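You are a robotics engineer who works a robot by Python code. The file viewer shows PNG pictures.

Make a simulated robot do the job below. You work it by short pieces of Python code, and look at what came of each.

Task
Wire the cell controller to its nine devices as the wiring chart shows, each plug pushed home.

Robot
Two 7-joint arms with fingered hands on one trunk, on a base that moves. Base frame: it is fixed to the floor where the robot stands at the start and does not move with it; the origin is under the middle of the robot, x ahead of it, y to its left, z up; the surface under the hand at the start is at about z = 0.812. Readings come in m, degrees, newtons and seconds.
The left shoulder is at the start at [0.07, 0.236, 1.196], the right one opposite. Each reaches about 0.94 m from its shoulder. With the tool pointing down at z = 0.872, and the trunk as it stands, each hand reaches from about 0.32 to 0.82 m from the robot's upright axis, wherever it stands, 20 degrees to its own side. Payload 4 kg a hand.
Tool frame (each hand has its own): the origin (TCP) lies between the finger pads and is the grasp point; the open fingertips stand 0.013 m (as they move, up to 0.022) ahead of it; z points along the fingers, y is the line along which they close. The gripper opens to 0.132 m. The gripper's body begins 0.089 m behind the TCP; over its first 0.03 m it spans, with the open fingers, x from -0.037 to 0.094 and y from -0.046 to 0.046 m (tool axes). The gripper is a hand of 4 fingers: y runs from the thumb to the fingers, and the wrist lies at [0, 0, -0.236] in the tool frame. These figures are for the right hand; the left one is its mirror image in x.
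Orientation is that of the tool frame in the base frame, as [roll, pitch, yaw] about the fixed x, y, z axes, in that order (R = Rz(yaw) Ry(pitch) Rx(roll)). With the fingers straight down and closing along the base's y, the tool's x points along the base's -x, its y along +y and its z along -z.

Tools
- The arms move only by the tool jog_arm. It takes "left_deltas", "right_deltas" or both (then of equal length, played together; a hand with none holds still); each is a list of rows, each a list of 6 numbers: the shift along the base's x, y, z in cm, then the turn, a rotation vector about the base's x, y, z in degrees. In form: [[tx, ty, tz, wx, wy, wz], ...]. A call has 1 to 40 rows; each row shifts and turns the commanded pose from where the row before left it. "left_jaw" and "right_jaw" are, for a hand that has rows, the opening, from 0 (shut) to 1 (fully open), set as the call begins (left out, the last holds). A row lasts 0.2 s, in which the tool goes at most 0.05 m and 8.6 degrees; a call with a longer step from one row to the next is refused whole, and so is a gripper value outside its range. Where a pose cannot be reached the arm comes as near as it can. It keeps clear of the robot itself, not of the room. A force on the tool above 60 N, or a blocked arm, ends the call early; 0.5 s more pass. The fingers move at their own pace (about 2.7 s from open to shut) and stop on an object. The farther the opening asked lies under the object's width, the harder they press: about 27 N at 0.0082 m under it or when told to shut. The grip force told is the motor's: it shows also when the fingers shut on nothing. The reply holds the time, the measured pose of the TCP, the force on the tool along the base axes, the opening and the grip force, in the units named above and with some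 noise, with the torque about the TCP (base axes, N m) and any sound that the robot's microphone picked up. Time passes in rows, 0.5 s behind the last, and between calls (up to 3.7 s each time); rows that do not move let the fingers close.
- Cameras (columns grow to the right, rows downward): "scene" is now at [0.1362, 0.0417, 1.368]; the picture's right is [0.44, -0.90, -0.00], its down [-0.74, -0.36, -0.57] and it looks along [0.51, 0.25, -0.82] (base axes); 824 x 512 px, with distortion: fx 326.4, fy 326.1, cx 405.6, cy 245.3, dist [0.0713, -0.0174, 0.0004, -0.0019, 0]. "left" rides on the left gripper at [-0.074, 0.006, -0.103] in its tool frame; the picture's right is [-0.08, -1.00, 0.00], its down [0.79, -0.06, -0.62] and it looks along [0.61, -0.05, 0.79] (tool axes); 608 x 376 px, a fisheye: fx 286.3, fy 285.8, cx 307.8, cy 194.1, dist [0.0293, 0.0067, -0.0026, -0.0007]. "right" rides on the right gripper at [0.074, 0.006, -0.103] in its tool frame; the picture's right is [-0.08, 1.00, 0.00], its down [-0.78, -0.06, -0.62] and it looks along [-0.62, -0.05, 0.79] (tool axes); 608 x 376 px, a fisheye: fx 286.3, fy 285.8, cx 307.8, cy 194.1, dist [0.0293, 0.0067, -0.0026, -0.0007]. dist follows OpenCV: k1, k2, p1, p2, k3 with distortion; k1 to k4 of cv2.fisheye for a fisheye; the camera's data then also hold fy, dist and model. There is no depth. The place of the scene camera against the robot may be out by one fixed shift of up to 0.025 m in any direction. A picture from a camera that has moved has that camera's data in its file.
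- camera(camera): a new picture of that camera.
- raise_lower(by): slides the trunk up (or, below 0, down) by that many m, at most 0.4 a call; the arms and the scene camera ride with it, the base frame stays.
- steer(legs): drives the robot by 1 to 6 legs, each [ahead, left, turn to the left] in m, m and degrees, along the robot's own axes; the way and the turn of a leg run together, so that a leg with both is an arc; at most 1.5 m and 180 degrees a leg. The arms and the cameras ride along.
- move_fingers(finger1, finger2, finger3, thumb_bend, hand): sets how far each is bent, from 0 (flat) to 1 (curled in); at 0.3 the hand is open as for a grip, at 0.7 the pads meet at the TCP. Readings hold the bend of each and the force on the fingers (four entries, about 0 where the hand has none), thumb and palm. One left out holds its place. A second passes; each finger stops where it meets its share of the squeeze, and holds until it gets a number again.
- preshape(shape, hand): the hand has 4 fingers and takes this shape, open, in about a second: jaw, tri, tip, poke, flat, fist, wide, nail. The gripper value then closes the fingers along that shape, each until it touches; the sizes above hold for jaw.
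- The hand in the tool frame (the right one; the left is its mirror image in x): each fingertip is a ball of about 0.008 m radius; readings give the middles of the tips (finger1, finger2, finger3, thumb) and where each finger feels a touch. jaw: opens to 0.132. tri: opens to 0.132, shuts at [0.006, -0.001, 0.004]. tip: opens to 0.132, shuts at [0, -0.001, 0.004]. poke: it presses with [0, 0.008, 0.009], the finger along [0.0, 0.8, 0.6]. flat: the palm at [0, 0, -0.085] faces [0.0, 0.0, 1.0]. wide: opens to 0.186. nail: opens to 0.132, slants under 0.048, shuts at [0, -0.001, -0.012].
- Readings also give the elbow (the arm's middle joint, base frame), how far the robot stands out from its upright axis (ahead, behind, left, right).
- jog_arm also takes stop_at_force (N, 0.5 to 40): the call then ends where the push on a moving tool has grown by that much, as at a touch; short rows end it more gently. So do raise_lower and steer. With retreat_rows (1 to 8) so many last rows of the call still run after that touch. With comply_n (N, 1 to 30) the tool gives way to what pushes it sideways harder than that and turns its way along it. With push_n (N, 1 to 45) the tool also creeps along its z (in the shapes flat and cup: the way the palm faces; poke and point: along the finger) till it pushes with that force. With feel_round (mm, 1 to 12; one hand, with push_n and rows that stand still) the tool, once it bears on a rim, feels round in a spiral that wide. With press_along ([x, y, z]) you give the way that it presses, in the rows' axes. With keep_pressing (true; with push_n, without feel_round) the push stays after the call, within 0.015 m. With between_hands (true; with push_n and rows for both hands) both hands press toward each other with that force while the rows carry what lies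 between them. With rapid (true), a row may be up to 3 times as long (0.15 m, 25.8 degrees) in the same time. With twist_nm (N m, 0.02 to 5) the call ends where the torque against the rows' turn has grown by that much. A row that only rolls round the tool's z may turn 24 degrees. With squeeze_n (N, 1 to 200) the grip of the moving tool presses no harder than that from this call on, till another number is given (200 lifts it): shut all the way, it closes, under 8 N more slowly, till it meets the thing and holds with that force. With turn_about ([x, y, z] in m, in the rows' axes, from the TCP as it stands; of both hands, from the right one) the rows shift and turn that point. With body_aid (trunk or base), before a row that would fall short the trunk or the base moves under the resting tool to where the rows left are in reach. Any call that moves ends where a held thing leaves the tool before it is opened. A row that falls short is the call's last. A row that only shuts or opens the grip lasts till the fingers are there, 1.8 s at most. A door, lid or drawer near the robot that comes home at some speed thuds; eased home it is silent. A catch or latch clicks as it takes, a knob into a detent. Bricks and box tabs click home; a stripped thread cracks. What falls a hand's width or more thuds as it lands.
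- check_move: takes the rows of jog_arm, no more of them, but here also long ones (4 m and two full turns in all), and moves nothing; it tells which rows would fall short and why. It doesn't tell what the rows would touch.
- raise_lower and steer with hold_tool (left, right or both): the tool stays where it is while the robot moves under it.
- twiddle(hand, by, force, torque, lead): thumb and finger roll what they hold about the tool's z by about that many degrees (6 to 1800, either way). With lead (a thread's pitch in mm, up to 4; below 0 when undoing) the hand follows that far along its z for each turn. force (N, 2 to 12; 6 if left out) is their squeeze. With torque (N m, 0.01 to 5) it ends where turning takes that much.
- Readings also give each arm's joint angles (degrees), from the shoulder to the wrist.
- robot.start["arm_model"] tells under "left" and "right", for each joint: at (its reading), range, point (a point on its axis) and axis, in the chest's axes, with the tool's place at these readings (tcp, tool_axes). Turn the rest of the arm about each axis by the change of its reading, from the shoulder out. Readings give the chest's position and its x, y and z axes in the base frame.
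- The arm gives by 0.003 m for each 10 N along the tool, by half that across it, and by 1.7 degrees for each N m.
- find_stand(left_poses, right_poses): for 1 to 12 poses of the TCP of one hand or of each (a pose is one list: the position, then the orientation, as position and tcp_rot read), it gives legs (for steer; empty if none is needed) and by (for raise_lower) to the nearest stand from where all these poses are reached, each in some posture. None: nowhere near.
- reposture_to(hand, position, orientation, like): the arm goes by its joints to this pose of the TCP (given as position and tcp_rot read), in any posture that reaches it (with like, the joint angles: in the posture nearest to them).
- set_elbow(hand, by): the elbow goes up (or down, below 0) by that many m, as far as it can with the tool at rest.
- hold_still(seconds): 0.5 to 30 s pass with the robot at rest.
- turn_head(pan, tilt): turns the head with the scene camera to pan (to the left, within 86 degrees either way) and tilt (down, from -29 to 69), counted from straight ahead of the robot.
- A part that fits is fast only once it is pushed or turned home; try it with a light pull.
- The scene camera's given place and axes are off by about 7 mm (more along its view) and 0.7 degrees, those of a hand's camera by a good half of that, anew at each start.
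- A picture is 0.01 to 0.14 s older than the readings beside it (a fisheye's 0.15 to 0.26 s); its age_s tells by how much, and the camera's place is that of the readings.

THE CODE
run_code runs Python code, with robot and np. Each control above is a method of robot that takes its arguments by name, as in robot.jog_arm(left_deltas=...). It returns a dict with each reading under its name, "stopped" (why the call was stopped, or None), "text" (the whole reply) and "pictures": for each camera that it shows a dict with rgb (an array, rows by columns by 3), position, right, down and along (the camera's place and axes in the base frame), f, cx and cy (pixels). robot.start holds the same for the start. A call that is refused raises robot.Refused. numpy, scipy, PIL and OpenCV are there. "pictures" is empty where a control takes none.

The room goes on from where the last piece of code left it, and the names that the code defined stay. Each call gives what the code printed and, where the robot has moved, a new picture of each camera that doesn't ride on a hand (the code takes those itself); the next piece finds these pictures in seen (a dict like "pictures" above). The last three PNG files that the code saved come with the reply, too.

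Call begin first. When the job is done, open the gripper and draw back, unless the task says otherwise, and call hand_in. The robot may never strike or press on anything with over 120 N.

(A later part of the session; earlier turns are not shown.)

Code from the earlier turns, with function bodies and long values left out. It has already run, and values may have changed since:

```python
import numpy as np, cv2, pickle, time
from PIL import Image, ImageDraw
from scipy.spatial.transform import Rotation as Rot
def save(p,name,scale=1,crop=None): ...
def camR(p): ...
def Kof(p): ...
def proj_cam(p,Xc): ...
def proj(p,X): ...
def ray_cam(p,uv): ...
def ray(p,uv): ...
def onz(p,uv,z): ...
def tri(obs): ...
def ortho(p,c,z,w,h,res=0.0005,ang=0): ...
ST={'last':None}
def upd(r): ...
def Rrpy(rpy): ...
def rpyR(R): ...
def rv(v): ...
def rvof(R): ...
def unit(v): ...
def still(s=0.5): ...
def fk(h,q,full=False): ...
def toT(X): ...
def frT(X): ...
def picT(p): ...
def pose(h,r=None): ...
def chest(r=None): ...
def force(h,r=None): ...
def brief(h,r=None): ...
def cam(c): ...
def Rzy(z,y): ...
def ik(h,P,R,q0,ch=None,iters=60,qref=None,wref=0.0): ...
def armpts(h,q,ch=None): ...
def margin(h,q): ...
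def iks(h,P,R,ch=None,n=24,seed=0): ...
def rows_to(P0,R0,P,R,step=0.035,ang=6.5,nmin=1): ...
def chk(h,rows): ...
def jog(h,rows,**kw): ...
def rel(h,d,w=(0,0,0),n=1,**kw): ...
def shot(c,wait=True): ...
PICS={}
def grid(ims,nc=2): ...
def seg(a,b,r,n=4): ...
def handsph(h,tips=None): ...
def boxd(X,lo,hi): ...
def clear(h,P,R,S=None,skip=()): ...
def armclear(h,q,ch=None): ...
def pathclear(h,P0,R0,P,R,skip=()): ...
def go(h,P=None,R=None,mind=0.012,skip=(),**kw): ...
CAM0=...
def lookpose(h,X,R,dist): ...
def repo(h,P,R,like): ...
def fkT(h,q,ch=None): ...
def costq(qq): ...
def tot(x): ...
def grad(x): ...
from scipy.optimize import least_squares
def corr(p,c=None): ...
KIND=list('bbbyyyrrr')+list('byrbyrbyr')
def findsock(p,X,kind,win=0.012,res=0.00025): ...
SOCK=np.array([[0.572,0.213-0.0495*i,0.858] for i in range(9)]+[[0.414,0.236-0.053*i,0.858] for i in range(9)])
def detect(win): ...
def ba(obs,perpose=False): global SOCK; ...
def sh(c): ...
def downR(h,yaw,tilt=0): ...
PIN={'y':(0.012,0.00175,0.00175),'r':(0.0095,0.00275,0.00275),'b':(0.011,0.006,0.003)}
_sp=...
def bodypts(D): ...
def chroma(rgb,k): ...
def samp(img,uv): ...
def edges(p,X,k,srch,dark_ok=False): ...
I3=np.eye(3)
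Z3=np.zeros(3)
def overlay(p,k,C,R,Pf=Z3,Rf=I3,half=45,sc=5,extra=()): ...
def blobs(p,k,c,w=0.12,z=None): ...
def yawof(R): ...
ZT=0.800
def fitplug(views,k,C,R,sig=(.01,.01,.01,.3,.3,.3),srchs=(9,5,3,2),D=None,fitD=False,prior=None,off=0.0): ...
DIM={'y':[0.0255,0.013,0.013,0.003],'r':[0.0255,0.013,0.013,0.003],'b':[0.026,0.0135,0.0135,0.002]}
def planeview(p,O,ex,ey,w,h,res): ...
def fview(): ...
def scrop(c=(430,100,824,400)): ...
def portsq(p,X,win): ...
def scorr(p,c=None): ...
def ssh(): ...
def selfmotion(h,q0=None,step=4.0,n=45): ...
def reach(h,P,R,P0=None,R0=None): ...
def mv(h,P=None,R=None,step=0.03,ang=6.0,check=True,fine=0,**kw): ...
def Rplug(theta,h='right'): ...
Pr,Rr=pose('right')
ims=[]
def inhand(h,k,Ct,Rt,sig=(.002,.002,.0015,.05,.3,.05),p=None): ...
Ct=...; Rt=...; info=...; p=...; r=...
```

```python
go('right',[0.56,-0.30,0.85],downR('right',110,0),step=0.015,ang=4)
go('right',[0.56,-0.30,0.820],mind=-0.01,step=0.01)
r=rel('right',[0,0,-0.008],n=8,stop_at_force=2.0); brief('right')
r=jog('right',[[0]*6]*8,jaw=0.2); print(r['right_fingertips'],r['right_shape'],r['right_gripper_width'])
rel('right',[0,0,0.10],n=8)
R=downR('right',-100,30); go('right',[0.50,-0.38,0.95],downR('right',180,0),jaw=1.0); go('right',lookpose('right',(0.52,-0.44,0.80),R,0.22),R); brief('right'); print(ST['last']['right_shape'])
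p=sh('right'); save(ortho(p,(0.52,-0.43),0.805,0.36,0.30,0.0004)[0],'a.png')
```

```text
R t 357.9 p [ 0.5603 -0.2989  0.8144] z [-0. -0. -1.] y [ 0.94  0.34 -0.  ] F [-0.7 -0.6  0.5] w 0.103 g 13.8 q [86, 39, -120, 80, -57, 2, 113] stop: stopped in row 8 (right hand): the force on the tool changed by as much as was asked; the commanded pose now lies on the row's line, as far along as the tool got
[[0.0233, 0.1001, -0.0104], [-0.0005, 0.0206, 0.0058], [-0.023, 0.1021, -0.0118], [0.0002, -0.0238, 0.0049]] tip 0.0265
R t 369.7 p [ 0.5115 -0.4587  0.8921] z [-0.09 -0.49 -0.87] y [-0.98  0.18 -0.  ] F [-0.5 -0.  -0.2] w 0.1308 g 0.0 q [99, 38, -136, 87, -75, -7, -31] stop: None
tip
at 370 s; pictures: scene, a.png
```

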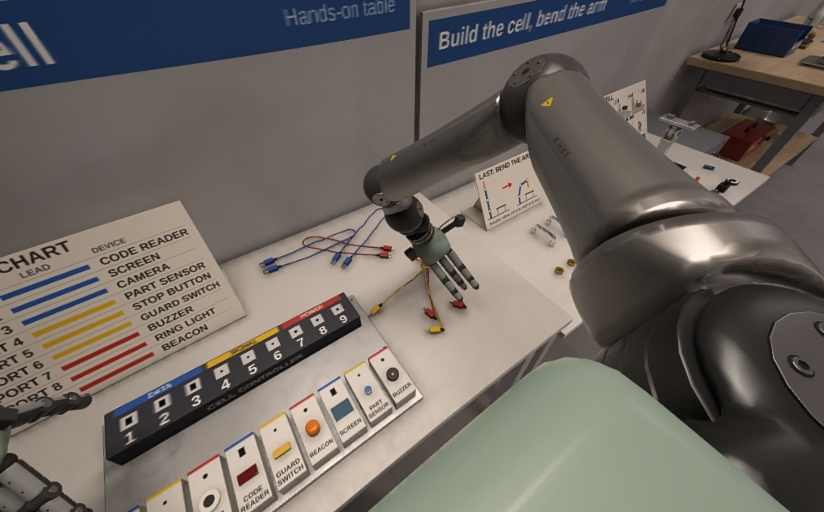

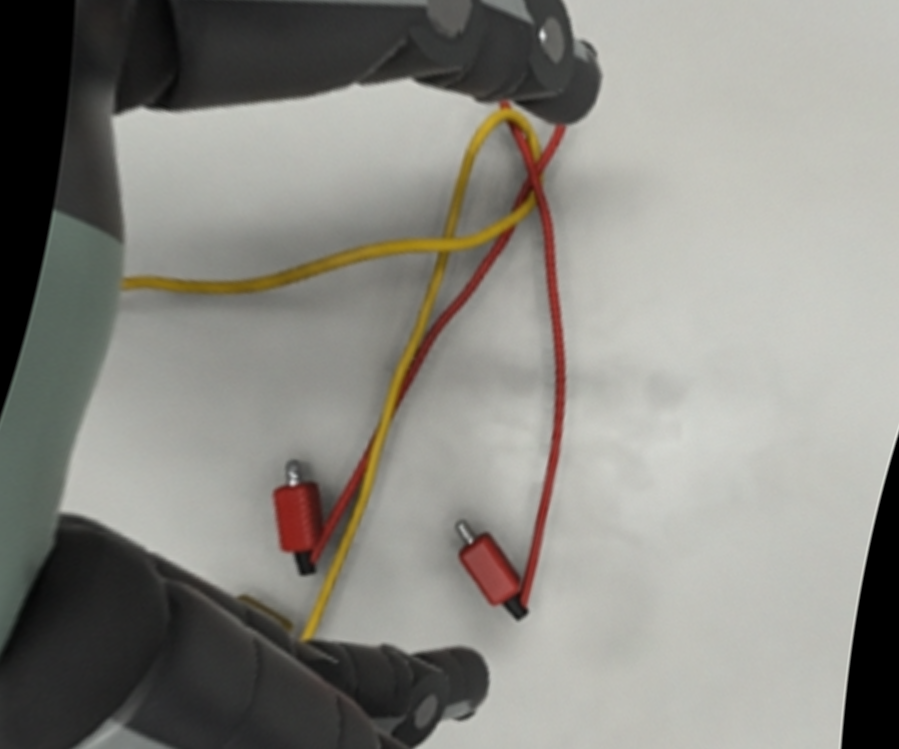

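```python
def hoframes(A,beta,psi,pin_to_cam=True,roll=0):
    """plug direction d heads psi, beta from straight down. returns d, RA, RB"""
    hd=np.array([np.cos(np.radians(psi)),np.sin(np.radians(psi)),0]); b=np.radians(beta)
    d=hd*np.sin(b)+np.array([0,0,-np.cos(b)]); zA=-hd*np.cos(b)+np.array([0,0,-np.sin(b)])
    zA=rv(d*roll)@zA
    xA=d*(1 if A=='right' else -1)*(1 if pin_to_cam else -1)
    RA=np.array([xA,np.cross(zA,xA),zA]).T; RB=Rzy(d,zA)
    return d,RA,RB
def bestik(h,P,R,ch=None):
    out=[]
    for q7 in (-120,-40,40,120):
        for s in ([100,35,-120,100,-60,5],[80,50,-90,110,-50,-30]):
            q,e=ik(h,P,R,s+[q7],ch,40)
            if e<1e-3 and q[2]<0: out.append(q)
    if not out: return None
    L=sum([selfmotion(h,q,8,8) for q in out[:3]],[]); L=[q for q in L if q[2]<-40] or L
    return max(L,key=lambda q:margin(h,q).min())
C0,RC0=chest()
def show(name,h,P,R,ch):
    q=bestik(h,P,R,ch); print(name,h,None if q is None else (q.round().astype(int).tolist(),margin(h,q).min().round(),armpts(h,q,ch)[[3,5]].round(2).tolist()))
for dv in (-0.2,):
    ch=(C0+[0,dv,0],RC0)
    for j in (3,8,16,17): show('sock%d'%j,'left',SOCK[j]+[0,0,0.03],downR('left',90),ch)
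    for beta,psi in [(55,-30),(55,-55),(45,-45),(65,-45)]:
        H=[0.55,-0.27,0.97]
        d,RA,RB=hoframes('right',beta,psi); print(beta,psi); show(' A','right',H,RA,ch); show(' A2','right',H,hoframes('right',beta,psi,False)[1],ch); show(' B','left',H,RB,ch)
    show('far','right',[0.86,-0.08,0.82],downR('right',90),ch);show('far','right',[0.75,-0.38,0.82],downR('right',-120),ch)
```

```text
sock3 left ([95, 36, -123, 84, -61, 7, -41], np.float64(23.0), [[0.37, 0.22, 1.33], [0.57, 0.07, 1.12]])
sock8 left ([94, 3, -123, 72, -60, 13, -18], np.float64(24.0), [[0.42, 0.02, 1.33], [0.57, -0.18, 1.12]])
sock16 left ([95, 14, -122, 111, -59, -5, 3], np.float64(25.0), [[0.41, 0.09, 1.34], [0.41, -0.15, 1.12]])
sock17 left ([96, 5, -122, 105, -58, -2, 8], np.float64(25.0), [[0.42, 0.04, 1.34], [0.41, -0.2, 1.12]])
55 -30
 A right ([96, 4, -132, 51, -69, 64, -105], np.float64(15.0), [[0.42, -0.44, 1.34], [0.67, -0.34, 1.16]])
 A2 right ([96, 4, -132, 51, -69, 64, 75], np.float64(15.0), [[0.42, -0.44, 1.34], [0.67, -0.34, 1.16]])
 B left ([83, 23, -116, 115, -15, -58, -66], np.float64(29.0), [[0.4, 0.15, 1.27], [0.38, -0.17, 1.11]])
55 -55
 A right ([95, 24, -117, 74, -54, 45, -68], np.float64(30.0), [[0.4, -0.55, 1.34], [0.63, -0.38, 1.16]])
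 A2 right ([95, 24, -117, 73, -55, 45, 112], np.float64(29.0), [[0.4, -0.55, 1.34], [0.63, -0.38, 1.16]])
 B left ([28, 25, -44, 109, -44, -36, -126], np.float64(35.0), [[0.24, 0.16, 1.05], [0.44, -0.11, 1.11]])
45 -45
 A right ([92, 13, -126, 53, -61, 67, -89], np.float64(21.0), [[0.42, -0.49, 1.32], [0.67, -0.39, 1.14]])
 A2 right ([93, 13, -126, 54, -61, 67, 91], np.float64(21.0), [[0.42, -0.49, 1.32], [0.67, -0.39, 1.14]])
 B left ([51, 28, -68, 110, -49, -44, -92], np.float64(34.0), [[0.33, 0.17, 1.13], [0.43, -0.15, 1.14]])
65 -45
 A right ([99, 18, -120, 75, -59, 40, -74], np.float64(25.0), [[0.41, -0.52, 1.36], [0.62, -0.34, 1.18]])
 A2 right ([100, 18, -122, 75, -57, 41, 107], np.float64(25.0), [[0.41, -0.52, 1.37], [0.62, -0.34, 1.18]])
 B left ([72, 34, -115, 113, 16, -37, -106], np.float64(31.0), [[0.35, 0.2, 1.22], [0.4, -0.12, 1.07]])
far right None
far right None
at 370 s; pictures: none, as the robot has not moved
```

```python
go('right',[0.50,-0.25,1.0],downR('right',180,0))
r=upd(robot.steer(legs=[[0,-0.2,0]])); print(r['robot x, y, heading'],r['stopped'],chest()[0],r['stands out'])
upd(robot.turn_head(pan=0,tilt=55))
brief('left'); brief('right')
go('left',[0.48,0.0,0.96],downR('left',90,10))
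def locboard(p,win=0.005,verbose=False):
    """refine a picture's pose on the socket marks; returns the corrected picture and the shift that maps arm-frame points to the board's frame"""
    js=[];uvs=[]
    for j in range(18):
        if j in USED: continue
        uv=findsock(p,SOCK[j],KIND[j],win)
        if uv is not None: js.append(j); uvs.append(uv)
    if len(js)==0: return p,None,0
    uvs=np.array(uvs); pp=dict(p); pp['cam']=p['cam']
    def f(c):
        d=(proj(corr(p,c),SOCK[js])-uvs).ravel()/0.15; d=np.sign(d)*3*np.sqrt(np.log1p((d/3)**2))
        return np.r_[d,c[:3]/0.002,c[3:]/0.003]
    s=least_squares(f,np.zeros(6),x_scale=0.001); q=corr(p,s.x)
    if verbose: print(js,s.x,np.abs(proj(q,SOCK[js])-uvs).max().round(2))
    return q,js,s.x
USED=set()
p=sh('left'); q,js,c=locboard(p,0.01,True); print(q['position']-p['position'])
```

```text
[0.0783, -0.1861, 22.0] None [ 0.0048 -0.2021  1.314 ] [0.55, 0.288, 0.593, 0.545]
L t 377.2 p [0.4504 0.0004 1.0196] z [-0.   -0.34 -0.94] y [-1.  0. -0.] F [-0.4  1.1 -0.1] w 0.1317 g 0.0 q [115, 58, -121, 122, -57, 15, -26] stop: None
R t 377.2 p [ 0.4998 -0.4504  1.0025] z [ 0. -0. -1.] y [-0.  1. -0.] F [-0.1  0.7  0.5] w 0.1308 g 0.1 q [112, 45, -120, 111, -72, 9, 63] stop: None
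[3, 4, 5, 6, 7, 8, 12, 13, 14, 15, 16] [-0.0011  0.0008  0.0008  0.0008  0.      0.0009] 0.22
[-0.001  -0.0012 -0.0004]
at 380 s; pictures: scene
```

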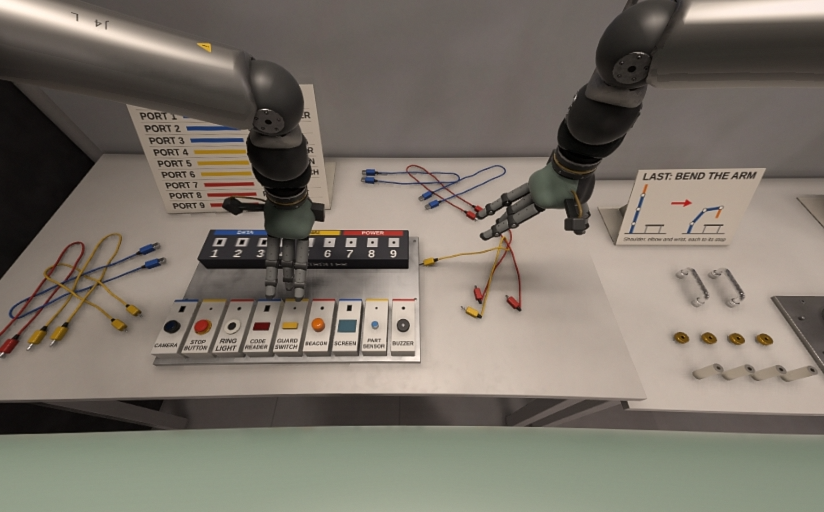

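```python
lib11 = r'''
def mv(h,P=None,R=None,step=0.03,ang=6.0,check=True,fine=0,**kw):
    P0,R0=pose(h)
    P=P0 if P is None else np.array(P,float); R=R0 if R is None else R
    rows=rows_to(P0,R0,P,R,step,ang)
    if check and (np.linalg.norm(P-P0)>0.02 or np.linalg.norm(rvof(R@R0.T))>5):
        ok,t=reach(h,P,R)
        if not ok: raise RuntimeError('unreachable: '+t)
    for i in range(0,len(rows),40):
        r=jog(h,rows[i:i+40],**kw)
        if r['stopped']: raise RuntimeError('STOPPED '+r['stopped'][:200])
    P0,R0=pose(h)
    if np.linalg.norm(P-P0)>0.008 or np.linalg.norm(rvof(R@R0.T))>3: raise RuntimeError('fell short %s %s'%(P-P0,rvof(R@R0.T)))
    for k in range(fine):
        P0,R0=pose(h)
        if np.linalg.norm(P-P0)<0.0007 and np.linalg.norm(rvof(R@R0.T))<0.4: break
        r=jog(h,rows_to(P0,R0,P,R,step,ang))
    return r
def camyaw(h,R=None):
    R=pose(h)[1] if R is None else R; c=R[:,0]*(1 if h=='right' else -1)
    z=R[:,2]; a=np.cross(z,[0,0,-1.]); s=np.linalg.norm(a)
    if s>1e-6: c=Rot.from_rotvec(a/s*np.arctan2(s,-z[2])).apply(c)
    return float(np.degrees(np.arctan2(c[1],c[0])))
def unwrap(h,yaw):
    """camera yaw in the range that joint 7 can hold (dead zone toward the other arm)"""
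    return (yaw-75)%360+75 if h=='right' else (yaw+75)%-360-75+360
def turnto(h,yaw,tilt=0,P=None,**kw):
    """turn the long or short way so that joint 7 does not pass its dead zone"""
    y0=camyaw(h); q7=ST['last'][h+'_joint angles'][6]; sg=-1 if h=='right' else 1
    dy=(yaw-y0+180)%360-180
    dy=min((dy,dy+360,dy-360),key=lambda d:max(abs(q7+sg*d)-165,0)*10+abs(d)*0.01)
    P0=pose(h)[0]; P=P0 if P is None else np.array(P,float); n=int(abs(dy)//130)+1
    for i in range(1,n+1): r=go(h,P0+(P-P0)*i/n,downR(h,y0+dy*i/n,tilt),**kw)
    return r
def pindir(p,k,C,R):
    """flip the plug if the dark strain relief lies on its +x side"""
    g=p['rgb'].astype(np.float32).max(2); sc=[]
    for s in (1,-1):
        X=np.array([[s*t,o,0.002] for t in(0.0155,0.0175,0.0195) for o in(-0.0018,0,0.0018)])@R.T+C
        sc.append(np.median(samp(g,proj(p,X))))
    return (R if sc[0]>sc[1] else R@rv([0,0,180])),np.round(sc)
def findplugs(p,k,c,w=0.14,z=None):
    out=[]
    for X,yaw,a in blobs(p,k,c,w,z):
        C,R,D,info=fitplug([(p,Z3,I3)],k,X,rv([0,0,yaw]),sig=(.01,.01,.0003,.02,.02,.4))
        R,sc=pindir(p,k,C,R); out.append((C,R,info,sc))
    out.sort(key=lambda o:np.linalg.norm(o[0][:2]-np.array(c)[:2])); return out
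def look(h,c,d=0.2,yaw=None,tilt=25):
    yaw=camyaw(h) if yaw is None else yaw; R=downR(h,yaw,tilt)
    turnto(h,yaw,tilt,lookpose(h,[c[0],c[1],ZT+0.005],R,d)); return sh(h)
HELD={}
def hover(h,k,C,R,tocam=True,off=0.005,jaw=0.2,z0=None):
    yaw=yawof(R)+(0 if tocam else 180); G=C+off*R[:,0]; dz=C[2]-0.0065-ZT
    turnto(h,yaw,0,[G[0],G[1],z0 or max(0.90,min(pose(h)[0][2],0.95))],jaw=jaw)
    go(h,[G[0],G[1],0.848+dz],downR(h,yaw),mind=0.004,fine=1); p=sh(h)
    C2,R2,D,info=fitplug([(p,Z3,I3)],k,C,R,sig=(.005,.005,.0002,.01,.01,.1))
    print('hover',C2,round(yawof(R2),1),'moved',(C2-C).round(4),info); return C2,R2,p
def grab(h,k,C,R,tocam=True,off=0.005,sq=14,lift=0.03):
    yaw=yawof(R)+(0 if tocam else 180); Rt=downR(h,yaw); dz=C[2]-0.0065-ZT
    G=C+off*R[:,0]+Rt@[0,0.001,0]; G[2]=0.8205+dz
    go(h,G+[0,0,0.012],Rt,mind=-1,step=0.015); r=rel(h,G-pose(h)[0],n=4,stop_at_force=3.0)
    if not r['stopped']: r=rel(h,(G-pose(h)[0])*[1,1,0]+[0,0,-0.009],n=9,stop_at_force=2.0)
    P,Rr=pose(h); print('touch z',P[2].round(4),'xy err',(P-G)[:2].round(4),r[h+'_finger forces'])
    if P[2]>0.8175+dz: raise RuntimeError('stopped high')
    r=jog(h,[[0]*6]*10,jaw=0.025,squeeze_n=sq); w=r[h+'_gripper_width']; print('grip',w,r[h+'_grip_force'],r[h+'_finger forces'])
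    if not 0.009<w<0.0165: raise RuntimeError('bad grip')
    upd(robot.move_fingers(hand=h,finger1=0,finger3=0))
    P,Rr=pose(h); Ct=Rr.T@(C-P); Rp=Rr.T@R; Ct[1]=-0.0012; Ct[2]=0.0065
    rel(h,[0,0,lift],n=int(lift/0.008)+1)
    p=sh(h); P,Rr=pose(h); Ct,Rp,D,info=fitplug([(p,P,Rr)],k,Ct,Rp,sig=(.002,.002,.0007,.06,.06,.1))
    HELD[h]=[k,Ct,Rp]; print('in hand',Ct,Rp[:,0].round(2),Rp[:,2].round(2),info,ST['last'][h+'_finger forces']); return p
def pv(p,k,C,R,Pf=Z3,Rf=I3,half=47,**kw): return np.hstack([p['rgb'],overlay(p,k,C,R,Pf,Rf,half=half,sc=188//half,**kw)[:376]])
def pvh(h,p): return pv(p,*HELD[h],*pose(h,p['r']))
def hoframes(A,beta,psi,pin_to_cam=True,roll=0):
    hd=np.array([np.cos(np.radians(psi)),np.sin(np.radians(psi)),0]); b=np.radians(beta)
    d=hd*np.sin(b)+np.array([0,0,-np.cos(b)]); zA=-hd*np.cos(b)+np.array([0,0,-np.sin(b)])
    zA=rv(d*roll)@zA
    xA=d*(1 if A=='right' else -1)*(1 if pin_to_cam else -1)
    return d,np.array([xA,np.cross(zA,xA),zA]).T,Rzy(d,zA)
'''
open('lib11.py','w').write(lib11); exec(lib11)
go('left',[0.45,0.02,1.0],downR('left',90,0))
p=look('right',(0.56,-0.30),0.22,yaw=180,tilt=15); F=findplugs(p,'y',(0.56,-0.30))
for C,R,info,sc in F: print(C,yawof(R),info,sc)
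C,R=F[0][:2]; C,R,p1=hover('right','y',C,R); brief('right')
p2=grab('right','y',C,R)
save(grid([pv(p1,'y',C,R),pvh('right',p2)],1),'a.png')
```

```text
[ 0.5492 -0.2642  0.8065] 101.17554729870726 [(70, 0.25)] [50.  9.]
hover [ 0.5465 -0.2691  0.8066] 92.2 moved [-0.0026 -0.005   0.0001] [(63, 0.3)]
R t 390.1 p [ 0.5471 -0.2592  0.8468] z [-0.01 -0.   -1.  ] y [ 0.98  0.2  -0.01] F [-0.   0.1  0.1] w 0.0256 g 0.0 q [86, 13, -111, 79, -68, 0, 145] stop: None
touch z 0.8153 xy err [ 0.0006 -0.0003] [0.0, 0.0, 0.1, 0.0, 0.0, 0.1]
grip 0.0093 13.6 [1.4, 13.0, 0.1, 0.0, 13.0, 0.0]
in hand [-0.0042 -0.      0.0057] [ 1.   -0.05  0.08] [ 0.08 -0.02 -1.  ] [(41, 0.3)] [0.1, 13.0, 0.1, 0.0, 12.9, 0.0]
at 400 s; pictures: scene, a.png
```

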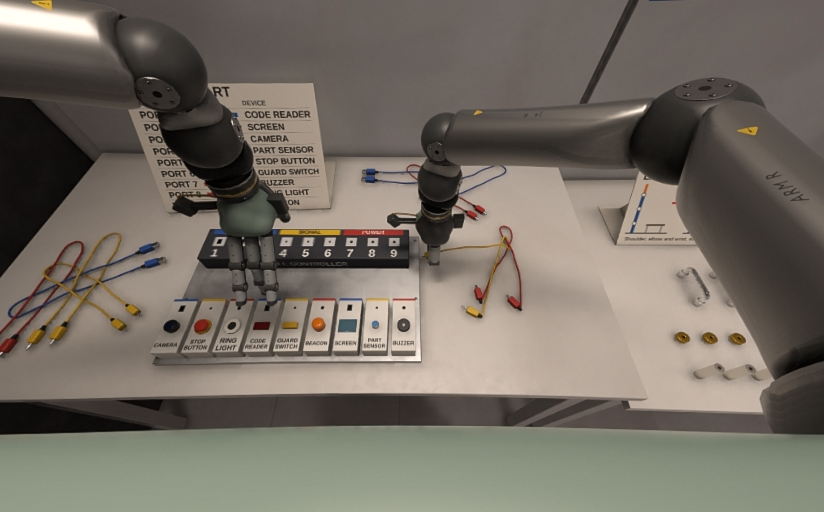

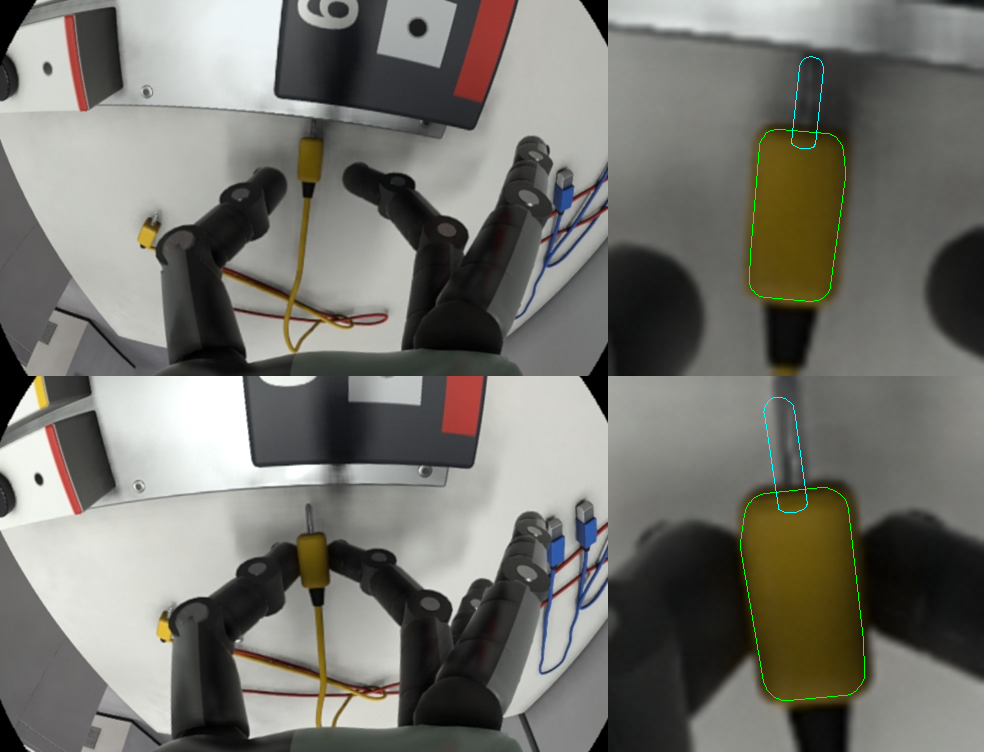

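```python
print(ST['last']['right_fingertips'],ST['last']['right_touch'])
go('right',[0.55,-0.29,0.93],step=0.015)
d,RA,RB=hoframes('right',60,-50); H=np.array([0.56,-0.29,0.96])
turnto('right',-50,0,H,step=0.02); go('right',H,RA); brief('right')
def plugpose(h,r=None):
    P,R=pose(h,r); k,Ct,Rp=HELD[h]; return P+R@Ct,R@Rp
C,Rp=plugpose('right'); print(C,Rp[:,0],d)
PB=C-0.005*d-RB@[0,-0.0015,0.004]
pre=PB+RB@[-0.035,0,-0.025]
go('left',pre+RB@[-0.02,0,-0.05],RB,jaw=0.25); brief('left')
go('left',pre,RB,step=0.015); brief('left')
upd(robot.turn_head(pan=-5,tilt=50))
pl=sh('left'); pr=sh('right'); C,Rp=plugpose('right'); s_=cam('scene')
save(grid([pv(pl,'y',C,Rp),pv(pr,'y',C,Rp)],1),'a.png')
```

```text
[[0.0226, 0.1021, -0.0121], [-0.0006, 0.011, 0.0052], [-0.0232, 0.0931, -0.0047], [0.0, -0.015, 0.0024]] [None, [-0.0003, 0.0059, 0.0051], None, [0.0009, -0.0077, 0.0028]]
R t 413.8 p [ 0.5589 -0.291   0.9602] z [-0.32  0.39 -0.86] y [-0.76 -0.64 -0.  ] F [ 0.2 -1.2 -0.6] w 0.105 g 12.4 q [101, 22, -125, 74, -52, 47, -71] stop: None
[ 0.5548 -0.286   0.9574] [ 0.5682 -0.5875 -0.5763] [ 0.5567 -0.6634 -0.5   ]
L t 417.8 p [ 0.5482 -0.1965  0.9989] z [ 0.56 -0.66 -0.5 ] y [-0.32  0.38 -0.87] F [ 0.2  0.2 -0.1] w 0.0321 g 0.0 q [88, 45, -123, 121, 4, -27, -96] stop: None
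L t 419.8 p [ 0.5623 -0.2394  0.9737] z [ 0.55 -0.67 -0.5 ] y [-0.32  0.38 -0.87] F [-0.1  0.6 -0.3] w 0.0321 g 0.1 q [85, 37, -122, 114, 6, -29, -94] stop: None
at 422 s; pictures: scene, a.png
```

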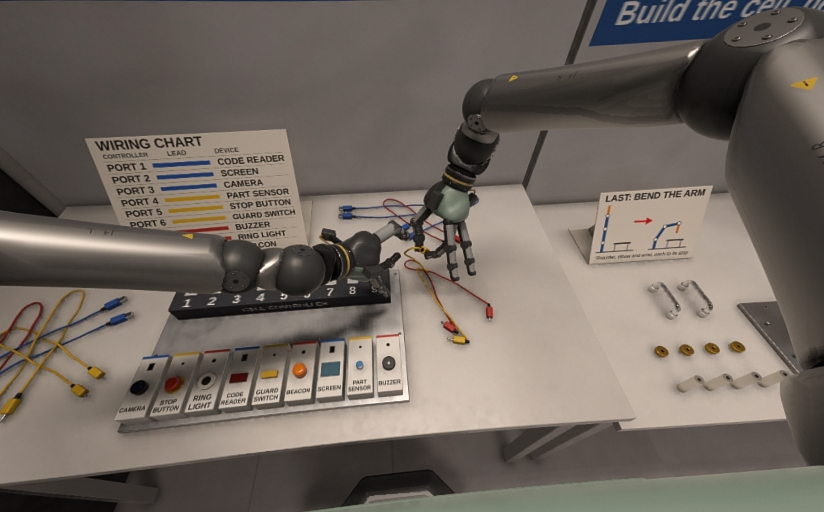

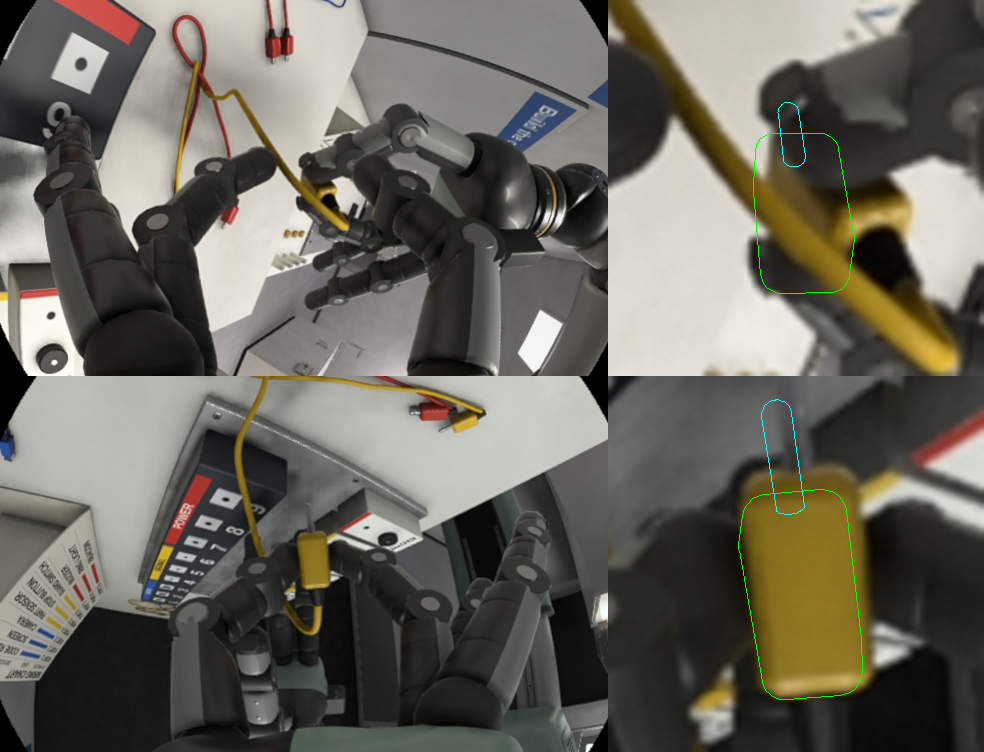

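```python
r=ST['last']; print(r['right_fingertips'],r['right_finger forces'],r['right_touch'],r['left_finger forces'])
Pr,Rr=pose('right'); ims=[]
for th in (-15,-35):
    R0=Rplug(th); Ct,Rt,D,info=fitplug([(pr,Pr,Rr),(pl,Pr,Rr)],'y',np.array([0,-0.002,0.0035])+R0@[-0.004,0,-0.002],R0,sig=(.002,.003,.002,.1,.3,.1),srchs=(12,7,4,2)); print(th,Ct,Rt[:,0],Rt[:,1],info)
    ims+=[overlay(pr,'y',Ct,Rt,Pr,Rr,half=50,sc=3),overlay(pl,'y',Ct,Rt,Pr,Rr,half=50,sc=3)]
save(grid(ims,4),'a.png'); save(s_,'b.png',5,(350,190,510,310))
```

```text
[[0.0226, 0.1021, -0.0121], [-0.0006, 0.011, 0.0052], [-0.0232, 0.0931, -0.0047], [0.0, -0.015, 0.0024]] [0.1, 12.8, 0.0, 0.0, 12.8, 0.0] [None, [-0.0002, 0.006, 0.0052], None, [0.0001, -0.0083, 0.0037]] [0.0, 0.0, 0.0, 0.0, 0.1, 0.1]
-15 [0.     0.0005 0.0029] [ 0.9967 -0.0335  0.0739] [-0.0483 -0.9766  0.2098] [(31, 0.23), (13, 0.33)]
-35 [0.0024 0.0011 0.0023] [ 0.9725 -0.0965 -0.2118] [-0.0595 -0.9828  0.1746] [(41, 0.13), (18, 0.54)]
at 422 s; pictures: a.png, b.png
```

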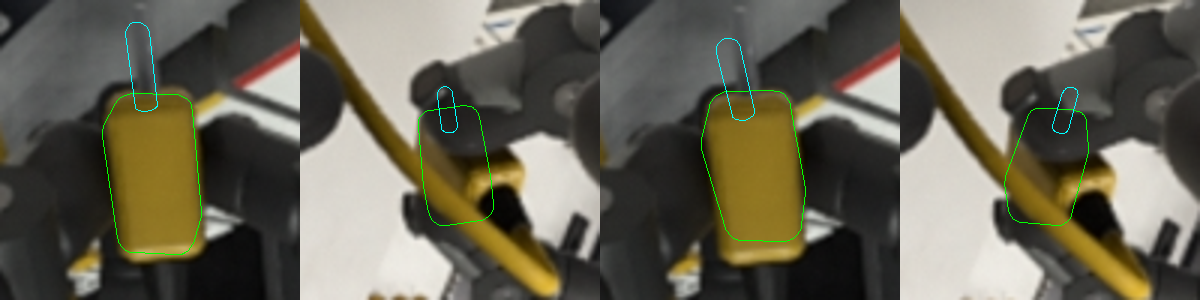

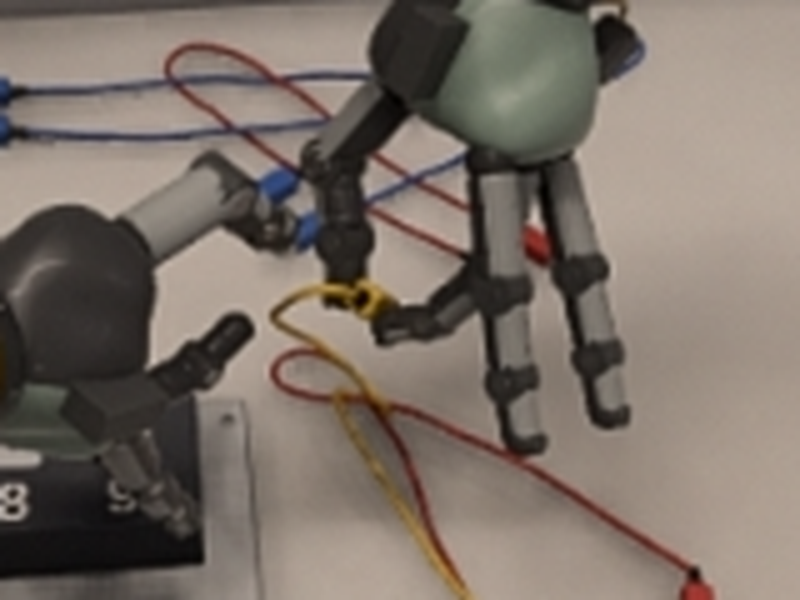

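```python
ims=[]
R0=Rplug(28); Ct=np.array([0,-0.001,0.0035])+R0@[-0.004,0,-0.002]; Rt=R0
for i in range(3):
    if i: still(10); pl=sh('left'); pr=sh('right')
    Pr,Rr=pose('right')
    Ct,Rt,D,info=fitplug([(pr,Pr,Rr),(pl,Pr,Rr)],'y',Ct,Rt,sig=(.002,.002,.002,.1,.2,.1),srchs=(7,4,2),off=1.0); print(Ct,np.degrees(np.arcsin(Rt[2,0])).round(1),Rt[:,0],Rt[:,1],info)
    ims+=[overlay(pr,'y',Ct,Rt,Pr,Rr,half=50,sc=2),overlay(pl,'y',Ct,Rt,Pr,Rr,half=50,sc=2)]
save(grid(ims,6),'a.png')
```

```text
[-0.0039  0.0014  0.0012] 26.9 [0.8888 0.0756 0.452 ] [ 0.0855 -0.9963 -0.0014] [(32, 0.27), (19, 0.16)]
[-0.0041  0.0012  0.0014] 25.3 [0.9    0.0843 0.4277] [ 0.1476 -0.9821 -0.1169] [(28, 0.09), (27, 0.3)]
[-0.0041  0.0011  0.0014] 25.2 [0.902  0.0703 0.4261] [ 0.1791 -0.9587 -0.2211] [(36, 0.27), (20, 0.24)]
at 444 s; pictures: scene, a.png
```

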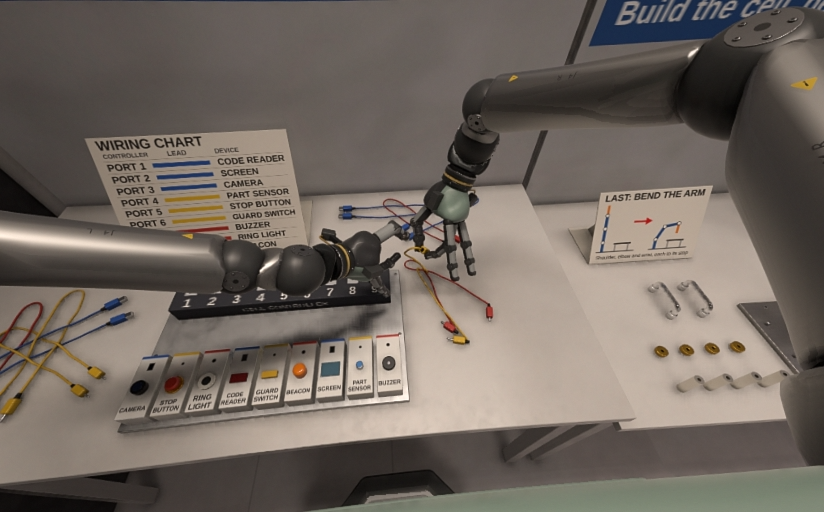

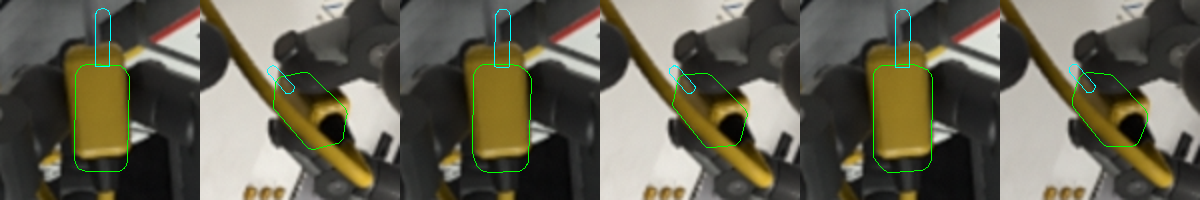

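```python
lib12 = r'''
REL=(0.0095,0.0037,0.0025)
_c=np.linspace(0,2*np.pi,12,endpoint=False); _circ=np.c_[0*_c,np.cos(_c),np.sin(_c)]
_sp2=_sp[np.r_[0:60,406:598:8]]
def relpts(k): x=-DIM[k][0]/2; return np.vstack([_circ*REL[1]+[x,0,0],_circ*REL[2]+[x-REL[0],0,0]])
def bodypts2(k): D=DIM[k]; return np.sign(_sp2)*(np.array(D[:3])/2-D[3])+_sp2*D[3]
def coarse(views,k,C,R,sig=(.003,.002,.002,.1,.4,.1),n=1200,seed=0,half=60):
    rng=np.random.default_rng(seed); sig=np.array(sig); V=[]; B=bodypts2(k); Q=relpts(k); BQ=np.vstack([B,Q]); nb=len(B)
    for p,Pf,Rf in views:
        c=proj(p,Pf+Rf@C)[0]; x0,y0=int(c[0]-half),int(c[1]-half)
        im=np.array(Image.fromarray(p['rgb']).crop((x0,y0,x0+2*half,y0+2*half))); g=im.max(2).astype(np.float32)
        m=np.clip((chroma(im,k)/(g+12)-0.17)/0.2,0,1); d=np.linalg.norm(Pf+Rf@C-p['position']); ks=int(0.0075/d*p['f'])|1
        mo=cv2.morphologyEx(m,cv2.MORPH_OPEN,cv2.getStructuringElement(cv2.MORPH_ELLIPSE,(ks,ks)))
        dark=np.clip((70-g)/25,0,1)*(1-m)
        wb=0.5*m+0.8*mo-0.35*dark-1.2*(1-m-dark); wr=0.5*np.clip((45-g)/20,0,1)-0.6*np.clip((g-55)/30,0,1)
        Rc=camR(p); V.append((p,(Pf-p['position'])@Rc,Rf.T@Rc,np.array([x0,y0]),wb,wr,Rf.T@(p['position']-Pf),(d/0.13)**2))
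    def score(x):
        Rx=R@Rot.from_rotvec(x[3:]).as_matrix(); X=BQ@Rx.T+C+x[:3]; s=0
        for p,t,M,o,wb,wr,cp,wt in V:
            uv=((proj_cam(p,X@M+t)-o)*16).astype(np.int32); L=np.zeros(wb.shape,np.uint8)
            order=[(uv[:nb],1),(uv[nb:],2)]
            if (cp-C)@Rx[:,0]>-DIM[k][0]/2: order=order[::-1]
            for u,v in order: cv2.fillConvexPoly(L,cv2.convexHull(u),v,8,4)
            s+=(wb[L==1].sum()+wr[L==2].sum())*wt
        return s-12*np.sum((x/sig)**2)
    mu=np.zeros(6); cov=np.diag(sig**2); N=n//10; best=(score(mu),mu)
    for it in range(10):
        Xs=rng.multivariate_normal(mu,cov,N); sc=np.array([score(x) for x in Xs]); i=np.argsort(-sc)[:max(8,N//6)]
        if sc[i[0]]>best[0]: best=(sc[i[0]],Xs[i[0]])
        cov=0.35*cov+0.65*(Xs[i]-mu).T@(Xs[i]-mu)/len(i); mu=Xs[i].mean(0)
    x=mu if score(mu)>best[0]-10 else best[1]
    return C+x[:3],R@Rot.from_rotvec(x[3:]).as_matrix()
_ov=overlay
def overlay(p,k,C,R,Pf=Z3,Rf=I3,half=45,sc=5,extra=(),gain=True):
    q=dict(p); c=proj(p,(np.array([[0.004,0,0]])@R.T+C)@Rf.T+Pf)[0]; x0,y0=int(c[0]-half),int(c[1]-half)
    if gain: q['rgb']=(255*(p['rgb']/255.)**0.7).astype(np.uint8)
    im=_ov(q,k,C,R,Pf,Rf,half,sc,extra).copy()
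    uv=(proj(p,(relpts(k)@R.T+C)@Rf.T+Pf)-[x0,y0]+0.5)*sc
    cv2.polylines(im,[cv2.convexHull(uv.astype(np.int32))],True,(255,255,255),1); return im
'''
open('lib12.py','w').write(lib12); exec(lib12)
t=time.time(); R0=Rplug(15); Pr,Rr=pose('right'); V=[(pr,Pr,Rr),(pl,Pr,Rr)]
Ct,Rt=coarse(V,'y',np.array([-0.004,-0.001,0.005]),R0); print(Ct,np.degrees(np.arcsin(Rt[2,0])).round(1),Rt[:,0],Rt[:,1],time.time()-t)
save(grid([overlay(v[0],'y',Ct,Rt,Pr,Rr,half=50,sc=4) for v in V]),'a.png')
```

```text
[-0.002   0.0011  0.0029] 38.2 [0.7855 0.0077 0.6188] [-0.1184 -0.9796  0.1625] 0.41886067390441895
at 444 s; pictures: a.png
```

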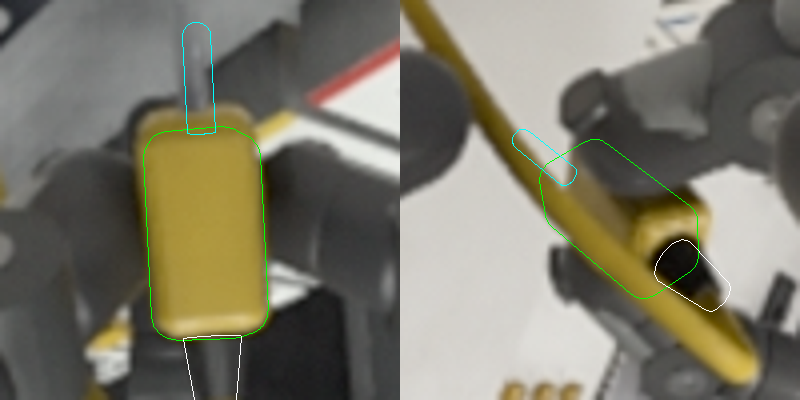

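```python
lib13 = r'''
def zoom(p,c,half=45,sc=6,gam=0.7,marks=()):
    if len(c)==3: c=proj(p,np.array(c))[0]
    x0,y0=int(c[0]-half),int(c[1]-half)
    im=Image.fromarray((255*(p['rgb']/255.)**gam).astype(np.uint8)).crop((x0,y0,x0+2*half,y0+2*half)).resize((2*half*sc,)*2,Image.BICUBIC); dr=ImageDraw.Draw(im)
    st=10 if half<=70 else 50
    for x in range(-(-x0//st)*st,x0+2*half,st):
        X=(x-x0+0.5)*sc; dr.line([(X,0),(X,6)],fill=(0,255,0)); dr.text((X-8,7),str(x),fill=(0,255,0))
    for y in range(-(-y0//st)*st,y0+2*half,st):
        Y=(y-y0+0.5)*sc; dr.line([(0,Y),(6,Y)],fill=(0,255,0)); dr.text((8,Y-5),str(y),fill=(0,255,0))
    for X in marks:
        u,v=(proj(p,np.array(X))[0]-[x0,y0]+0.5)*sc; dr.line([(u-6,v),(u+6,v)],fill=(255,0,255)); dr.line([(u,v-6),(u,v+6)],fill=(255,0,255))
    return np.array(im)
def keypt(k,name): return np.array([{'tip':DIM[k][0]/2+PIN[k][0],'front':DIM[k][0]/2,'rear':-DIM[k][0]/2,'end':-DIM[k][0]/2-REL[0]}[name],0,0])
def fitpts(obs,k,C,R,sig=(.004,.002,.002,.01,.5,.1)):
    """obs: (pic,Pf,Rf,name,uv)"""
    def f(x):
        Rx=R@Rot.from_rotvec(x[3:]).as_matrix()
        return np.r_[np.concatenate([proj(p,Pf+Rf@(C+x[:3]+Rx@keypt(k,n)))[0]-uv for p,Pf,Rf,n,uv in obs]),x/np.array(sig)*0.7]
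    s=least_squares(f,np.zeros(6),x_scale=0.01); x=s.x; print('res',s.fun[:-6].round(1))
    return C+x[:3],R@Rot.from_rotvec(x[3:]).as_matrix()
'''
open('lib13.py','w').write(lib13); exec(lib13)
save(grid([zoom(pr,(313,557),60,4) if False else zoom(pr,(313,183),65,4),zoom(pl,(322,200),52,5)]),'a.png')
```

```text
at 444 s; pictures: a.png
```

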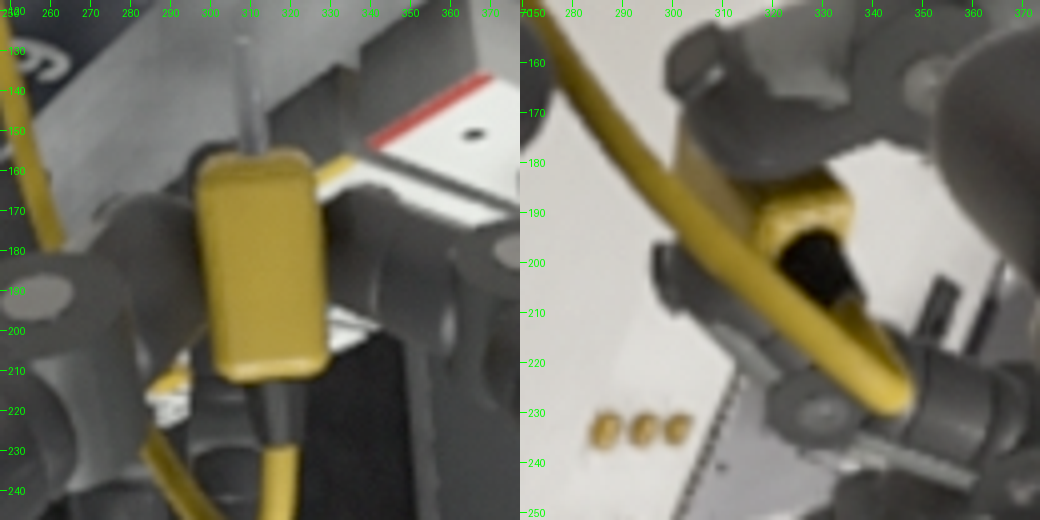

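```python
Pr,Rr=pose('right')
Ct,Rt=fitpts([(pr,Pr,Rr,'tip',(308,124)),(pr,Pr,Rr,'end',(317.3,229)),(pr,Pr,Rr,'front',(310.5,158)),(pl,Pr,Rr,'end',(334.5,208)),(pl,Pr,Rr,'rear',(327.5,198))],'y',np.array([-0.003,-0.001,0.004]),Rplug(20))
print(Ct,np.degrees(np.arcsin(Rt[2,0])).round(1),Rt[:,0])
HELD['right']=['y',Ct,Rt]; C,Rp=plugpose('right'); print(C,Rp[:,0],Rp[:,2])
ims=[overlay(v,'y',Ct,Rt,Pr,Rr,half=60,sc=3) for v in (pr,pl)]
def Bframe(A):
    C,Rp=plugpose(A); zA=pose(A)[1][:,2]; d=Rp[:,0]; y=Rp[:,2]*np.sign(Rp[:,2]@zA); return C,d,Rzy(d,y)
C,d,RB=Bframe('right'); PB=C-0.005*d-RB@[0,-0.0015,0.004]
go('left',PB+RB@[-0.035,0,-0.022],RB,step=0.012); go('left',PB+RB@[0,0,-0.022],RB,step=0.008,fine=1); brief('left')
pl=sh('left'); pr=sh('right'); C,Rp=plugpose('right')
save(grid([pv(pl,'y',C,Rp),pv(pr,'y',C,Rp),np.hstack(ims)],1),'a.png')
```

```text
res [-0.   3.2  0.4 -1.8  0.4 -1.2  0.5 -0.5 -0.2 -0.8]
[ 0.0025  0.0009 -0.0001] 24.8 [ 0.9075 -0.0305  0.4189]
[ 0.5607 -0.2931  0.9593] [ 0.3941 -0.4142 -0.8204] [ 0.5283 -0.6283  0.571 ]
L t 448.2 p [ 0.5478 -0.2775  0.9846] z [ 0.4  -0.42 -0.82] y [-0.53  0.63 -0.57] F [-0.4  0.5 -0.1] w 0.0338 g 0.0 q [99, 18, -113, 108, -41, -22, -55] stop: None
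at 450 s; pictures: scene, a.png
```

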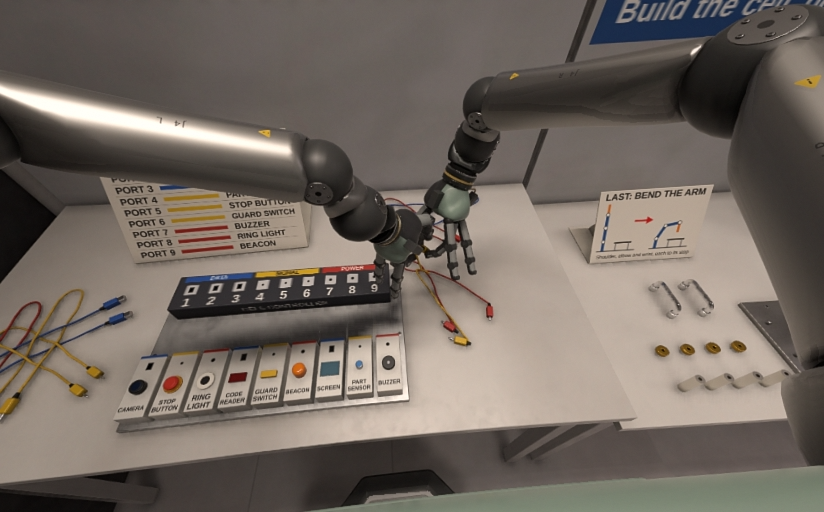

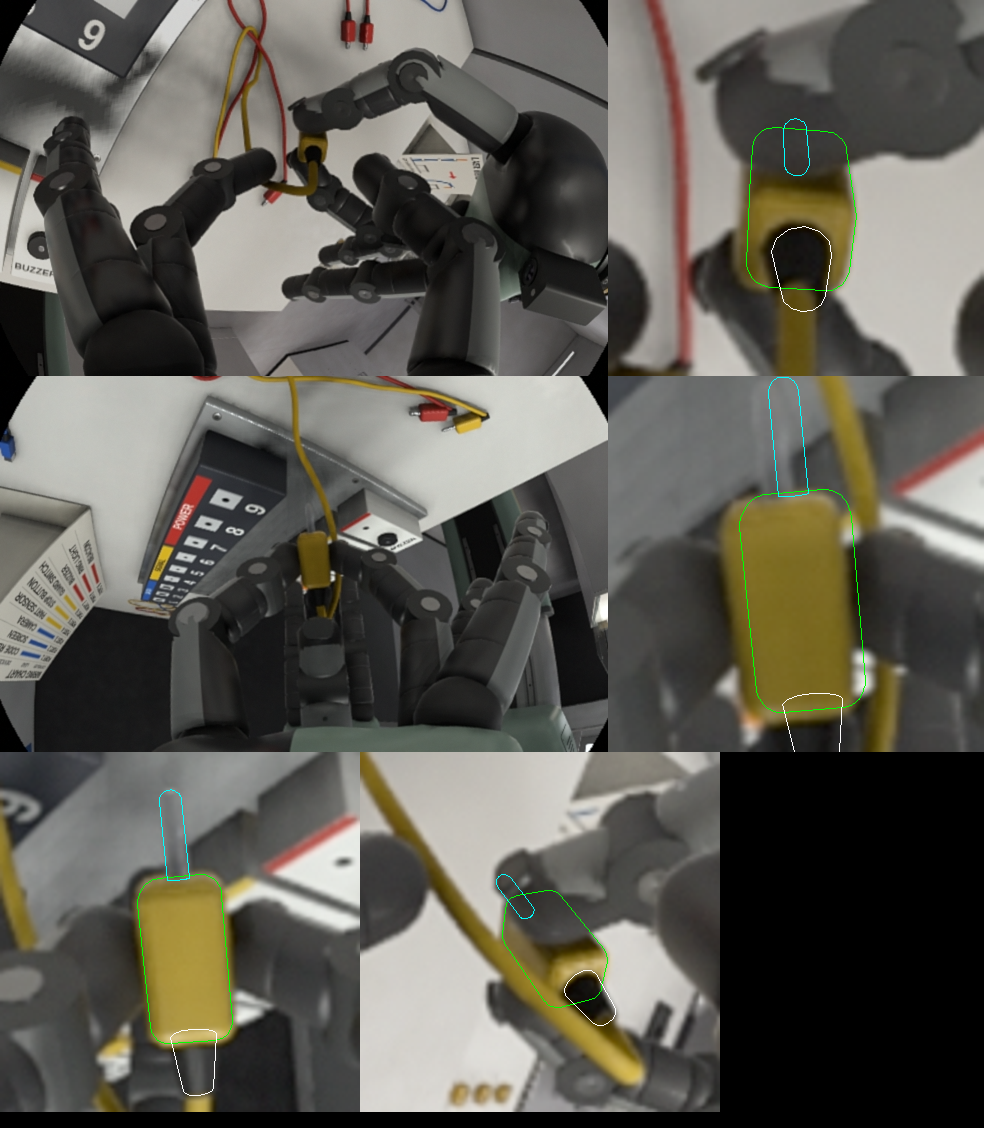

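```python
A_=np.array([cam('right')['position'] for i in range(6)]); print(A_.std(0))
B_=np.array([pose('right',still(0.5))[0] for i in range(8)]); print(B_.std(0))
MOUNT={}
for h in ('left','right'):
    L=[p for k,p in PICS.items() if p['cam']==h and k[:2] in('lc','rc','rb')]
    c=np.mean([pose(h,p['r'])[1].T@(p['position']-pose(h,p['r'])[0]) for p in L],0)
    Rm=Rot.from_matrix([pose(h,p['r'])[1].T@camR(p) for p in L]).mean().as_matrix(); print(h,c,Rm.T.round(4).tolist())
    MOUNT[h]=(CAM0[h][0],Rm)
lib14 = r'''
def toolof(p):
    c,Rm=MOUNT[p['cam']]; R=camR(p)@Rm.T; return p['position']-R@c,R
def sh(c,wait=True):
    p=shot(c,wait); T=toolof(p); p=corr(p); p['tool']=T; return p
def pvh(h,p): return pv(p,*HELD[h],*p['tool'])
'''
open('lib14.py','w').write(lib14); exec(lib14)
rel('left',RB[:,2]*0.021,n=7,stop_at_force=3); brief('left'); print(ST['last']['left_finger forces'],ST['last']['right_finger forces'])
pl=sh('left'); pr=sh('right')
save(grid([zoom(pl,(313,185),65,4),zoom(pr,(313,200),65,4)]),'a.png')
```

```text
[0. 0. 0.]
[0. 0. 0.]
left [-0.0742  0.0059 -0.1039] [[-0.0764, -0.9971, -0.0008], [0.7852, -0.0597, -0.6164], [0.6145, -0.0478, 0.7875]]
right [ 0.0746  0.006  -0.1035] [[-0.0774, 0.997, 0.0001], [-0.7847, -0.0608, -0.6168], [-0.615, -0.0478, 0.7871]]
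L t 461.1 p [ 0.5558 -0.2883  0.9687] z [ 0.4  -0.42 -0.82] y [-0.52  0.63 -0.57] F [ 0.7 -0.1 -0.1] w 0.0326 g 0.2 q [97, 16, -114, 105, -40, -22, -57] stop: None
[0.0, 0.0, 0.0, 0.0, 0.0, 0.0] [0.1, 13.6, 0.0, 0.1, 13.4, 0.0]
at 463 s; pictures: scene, a.png
```

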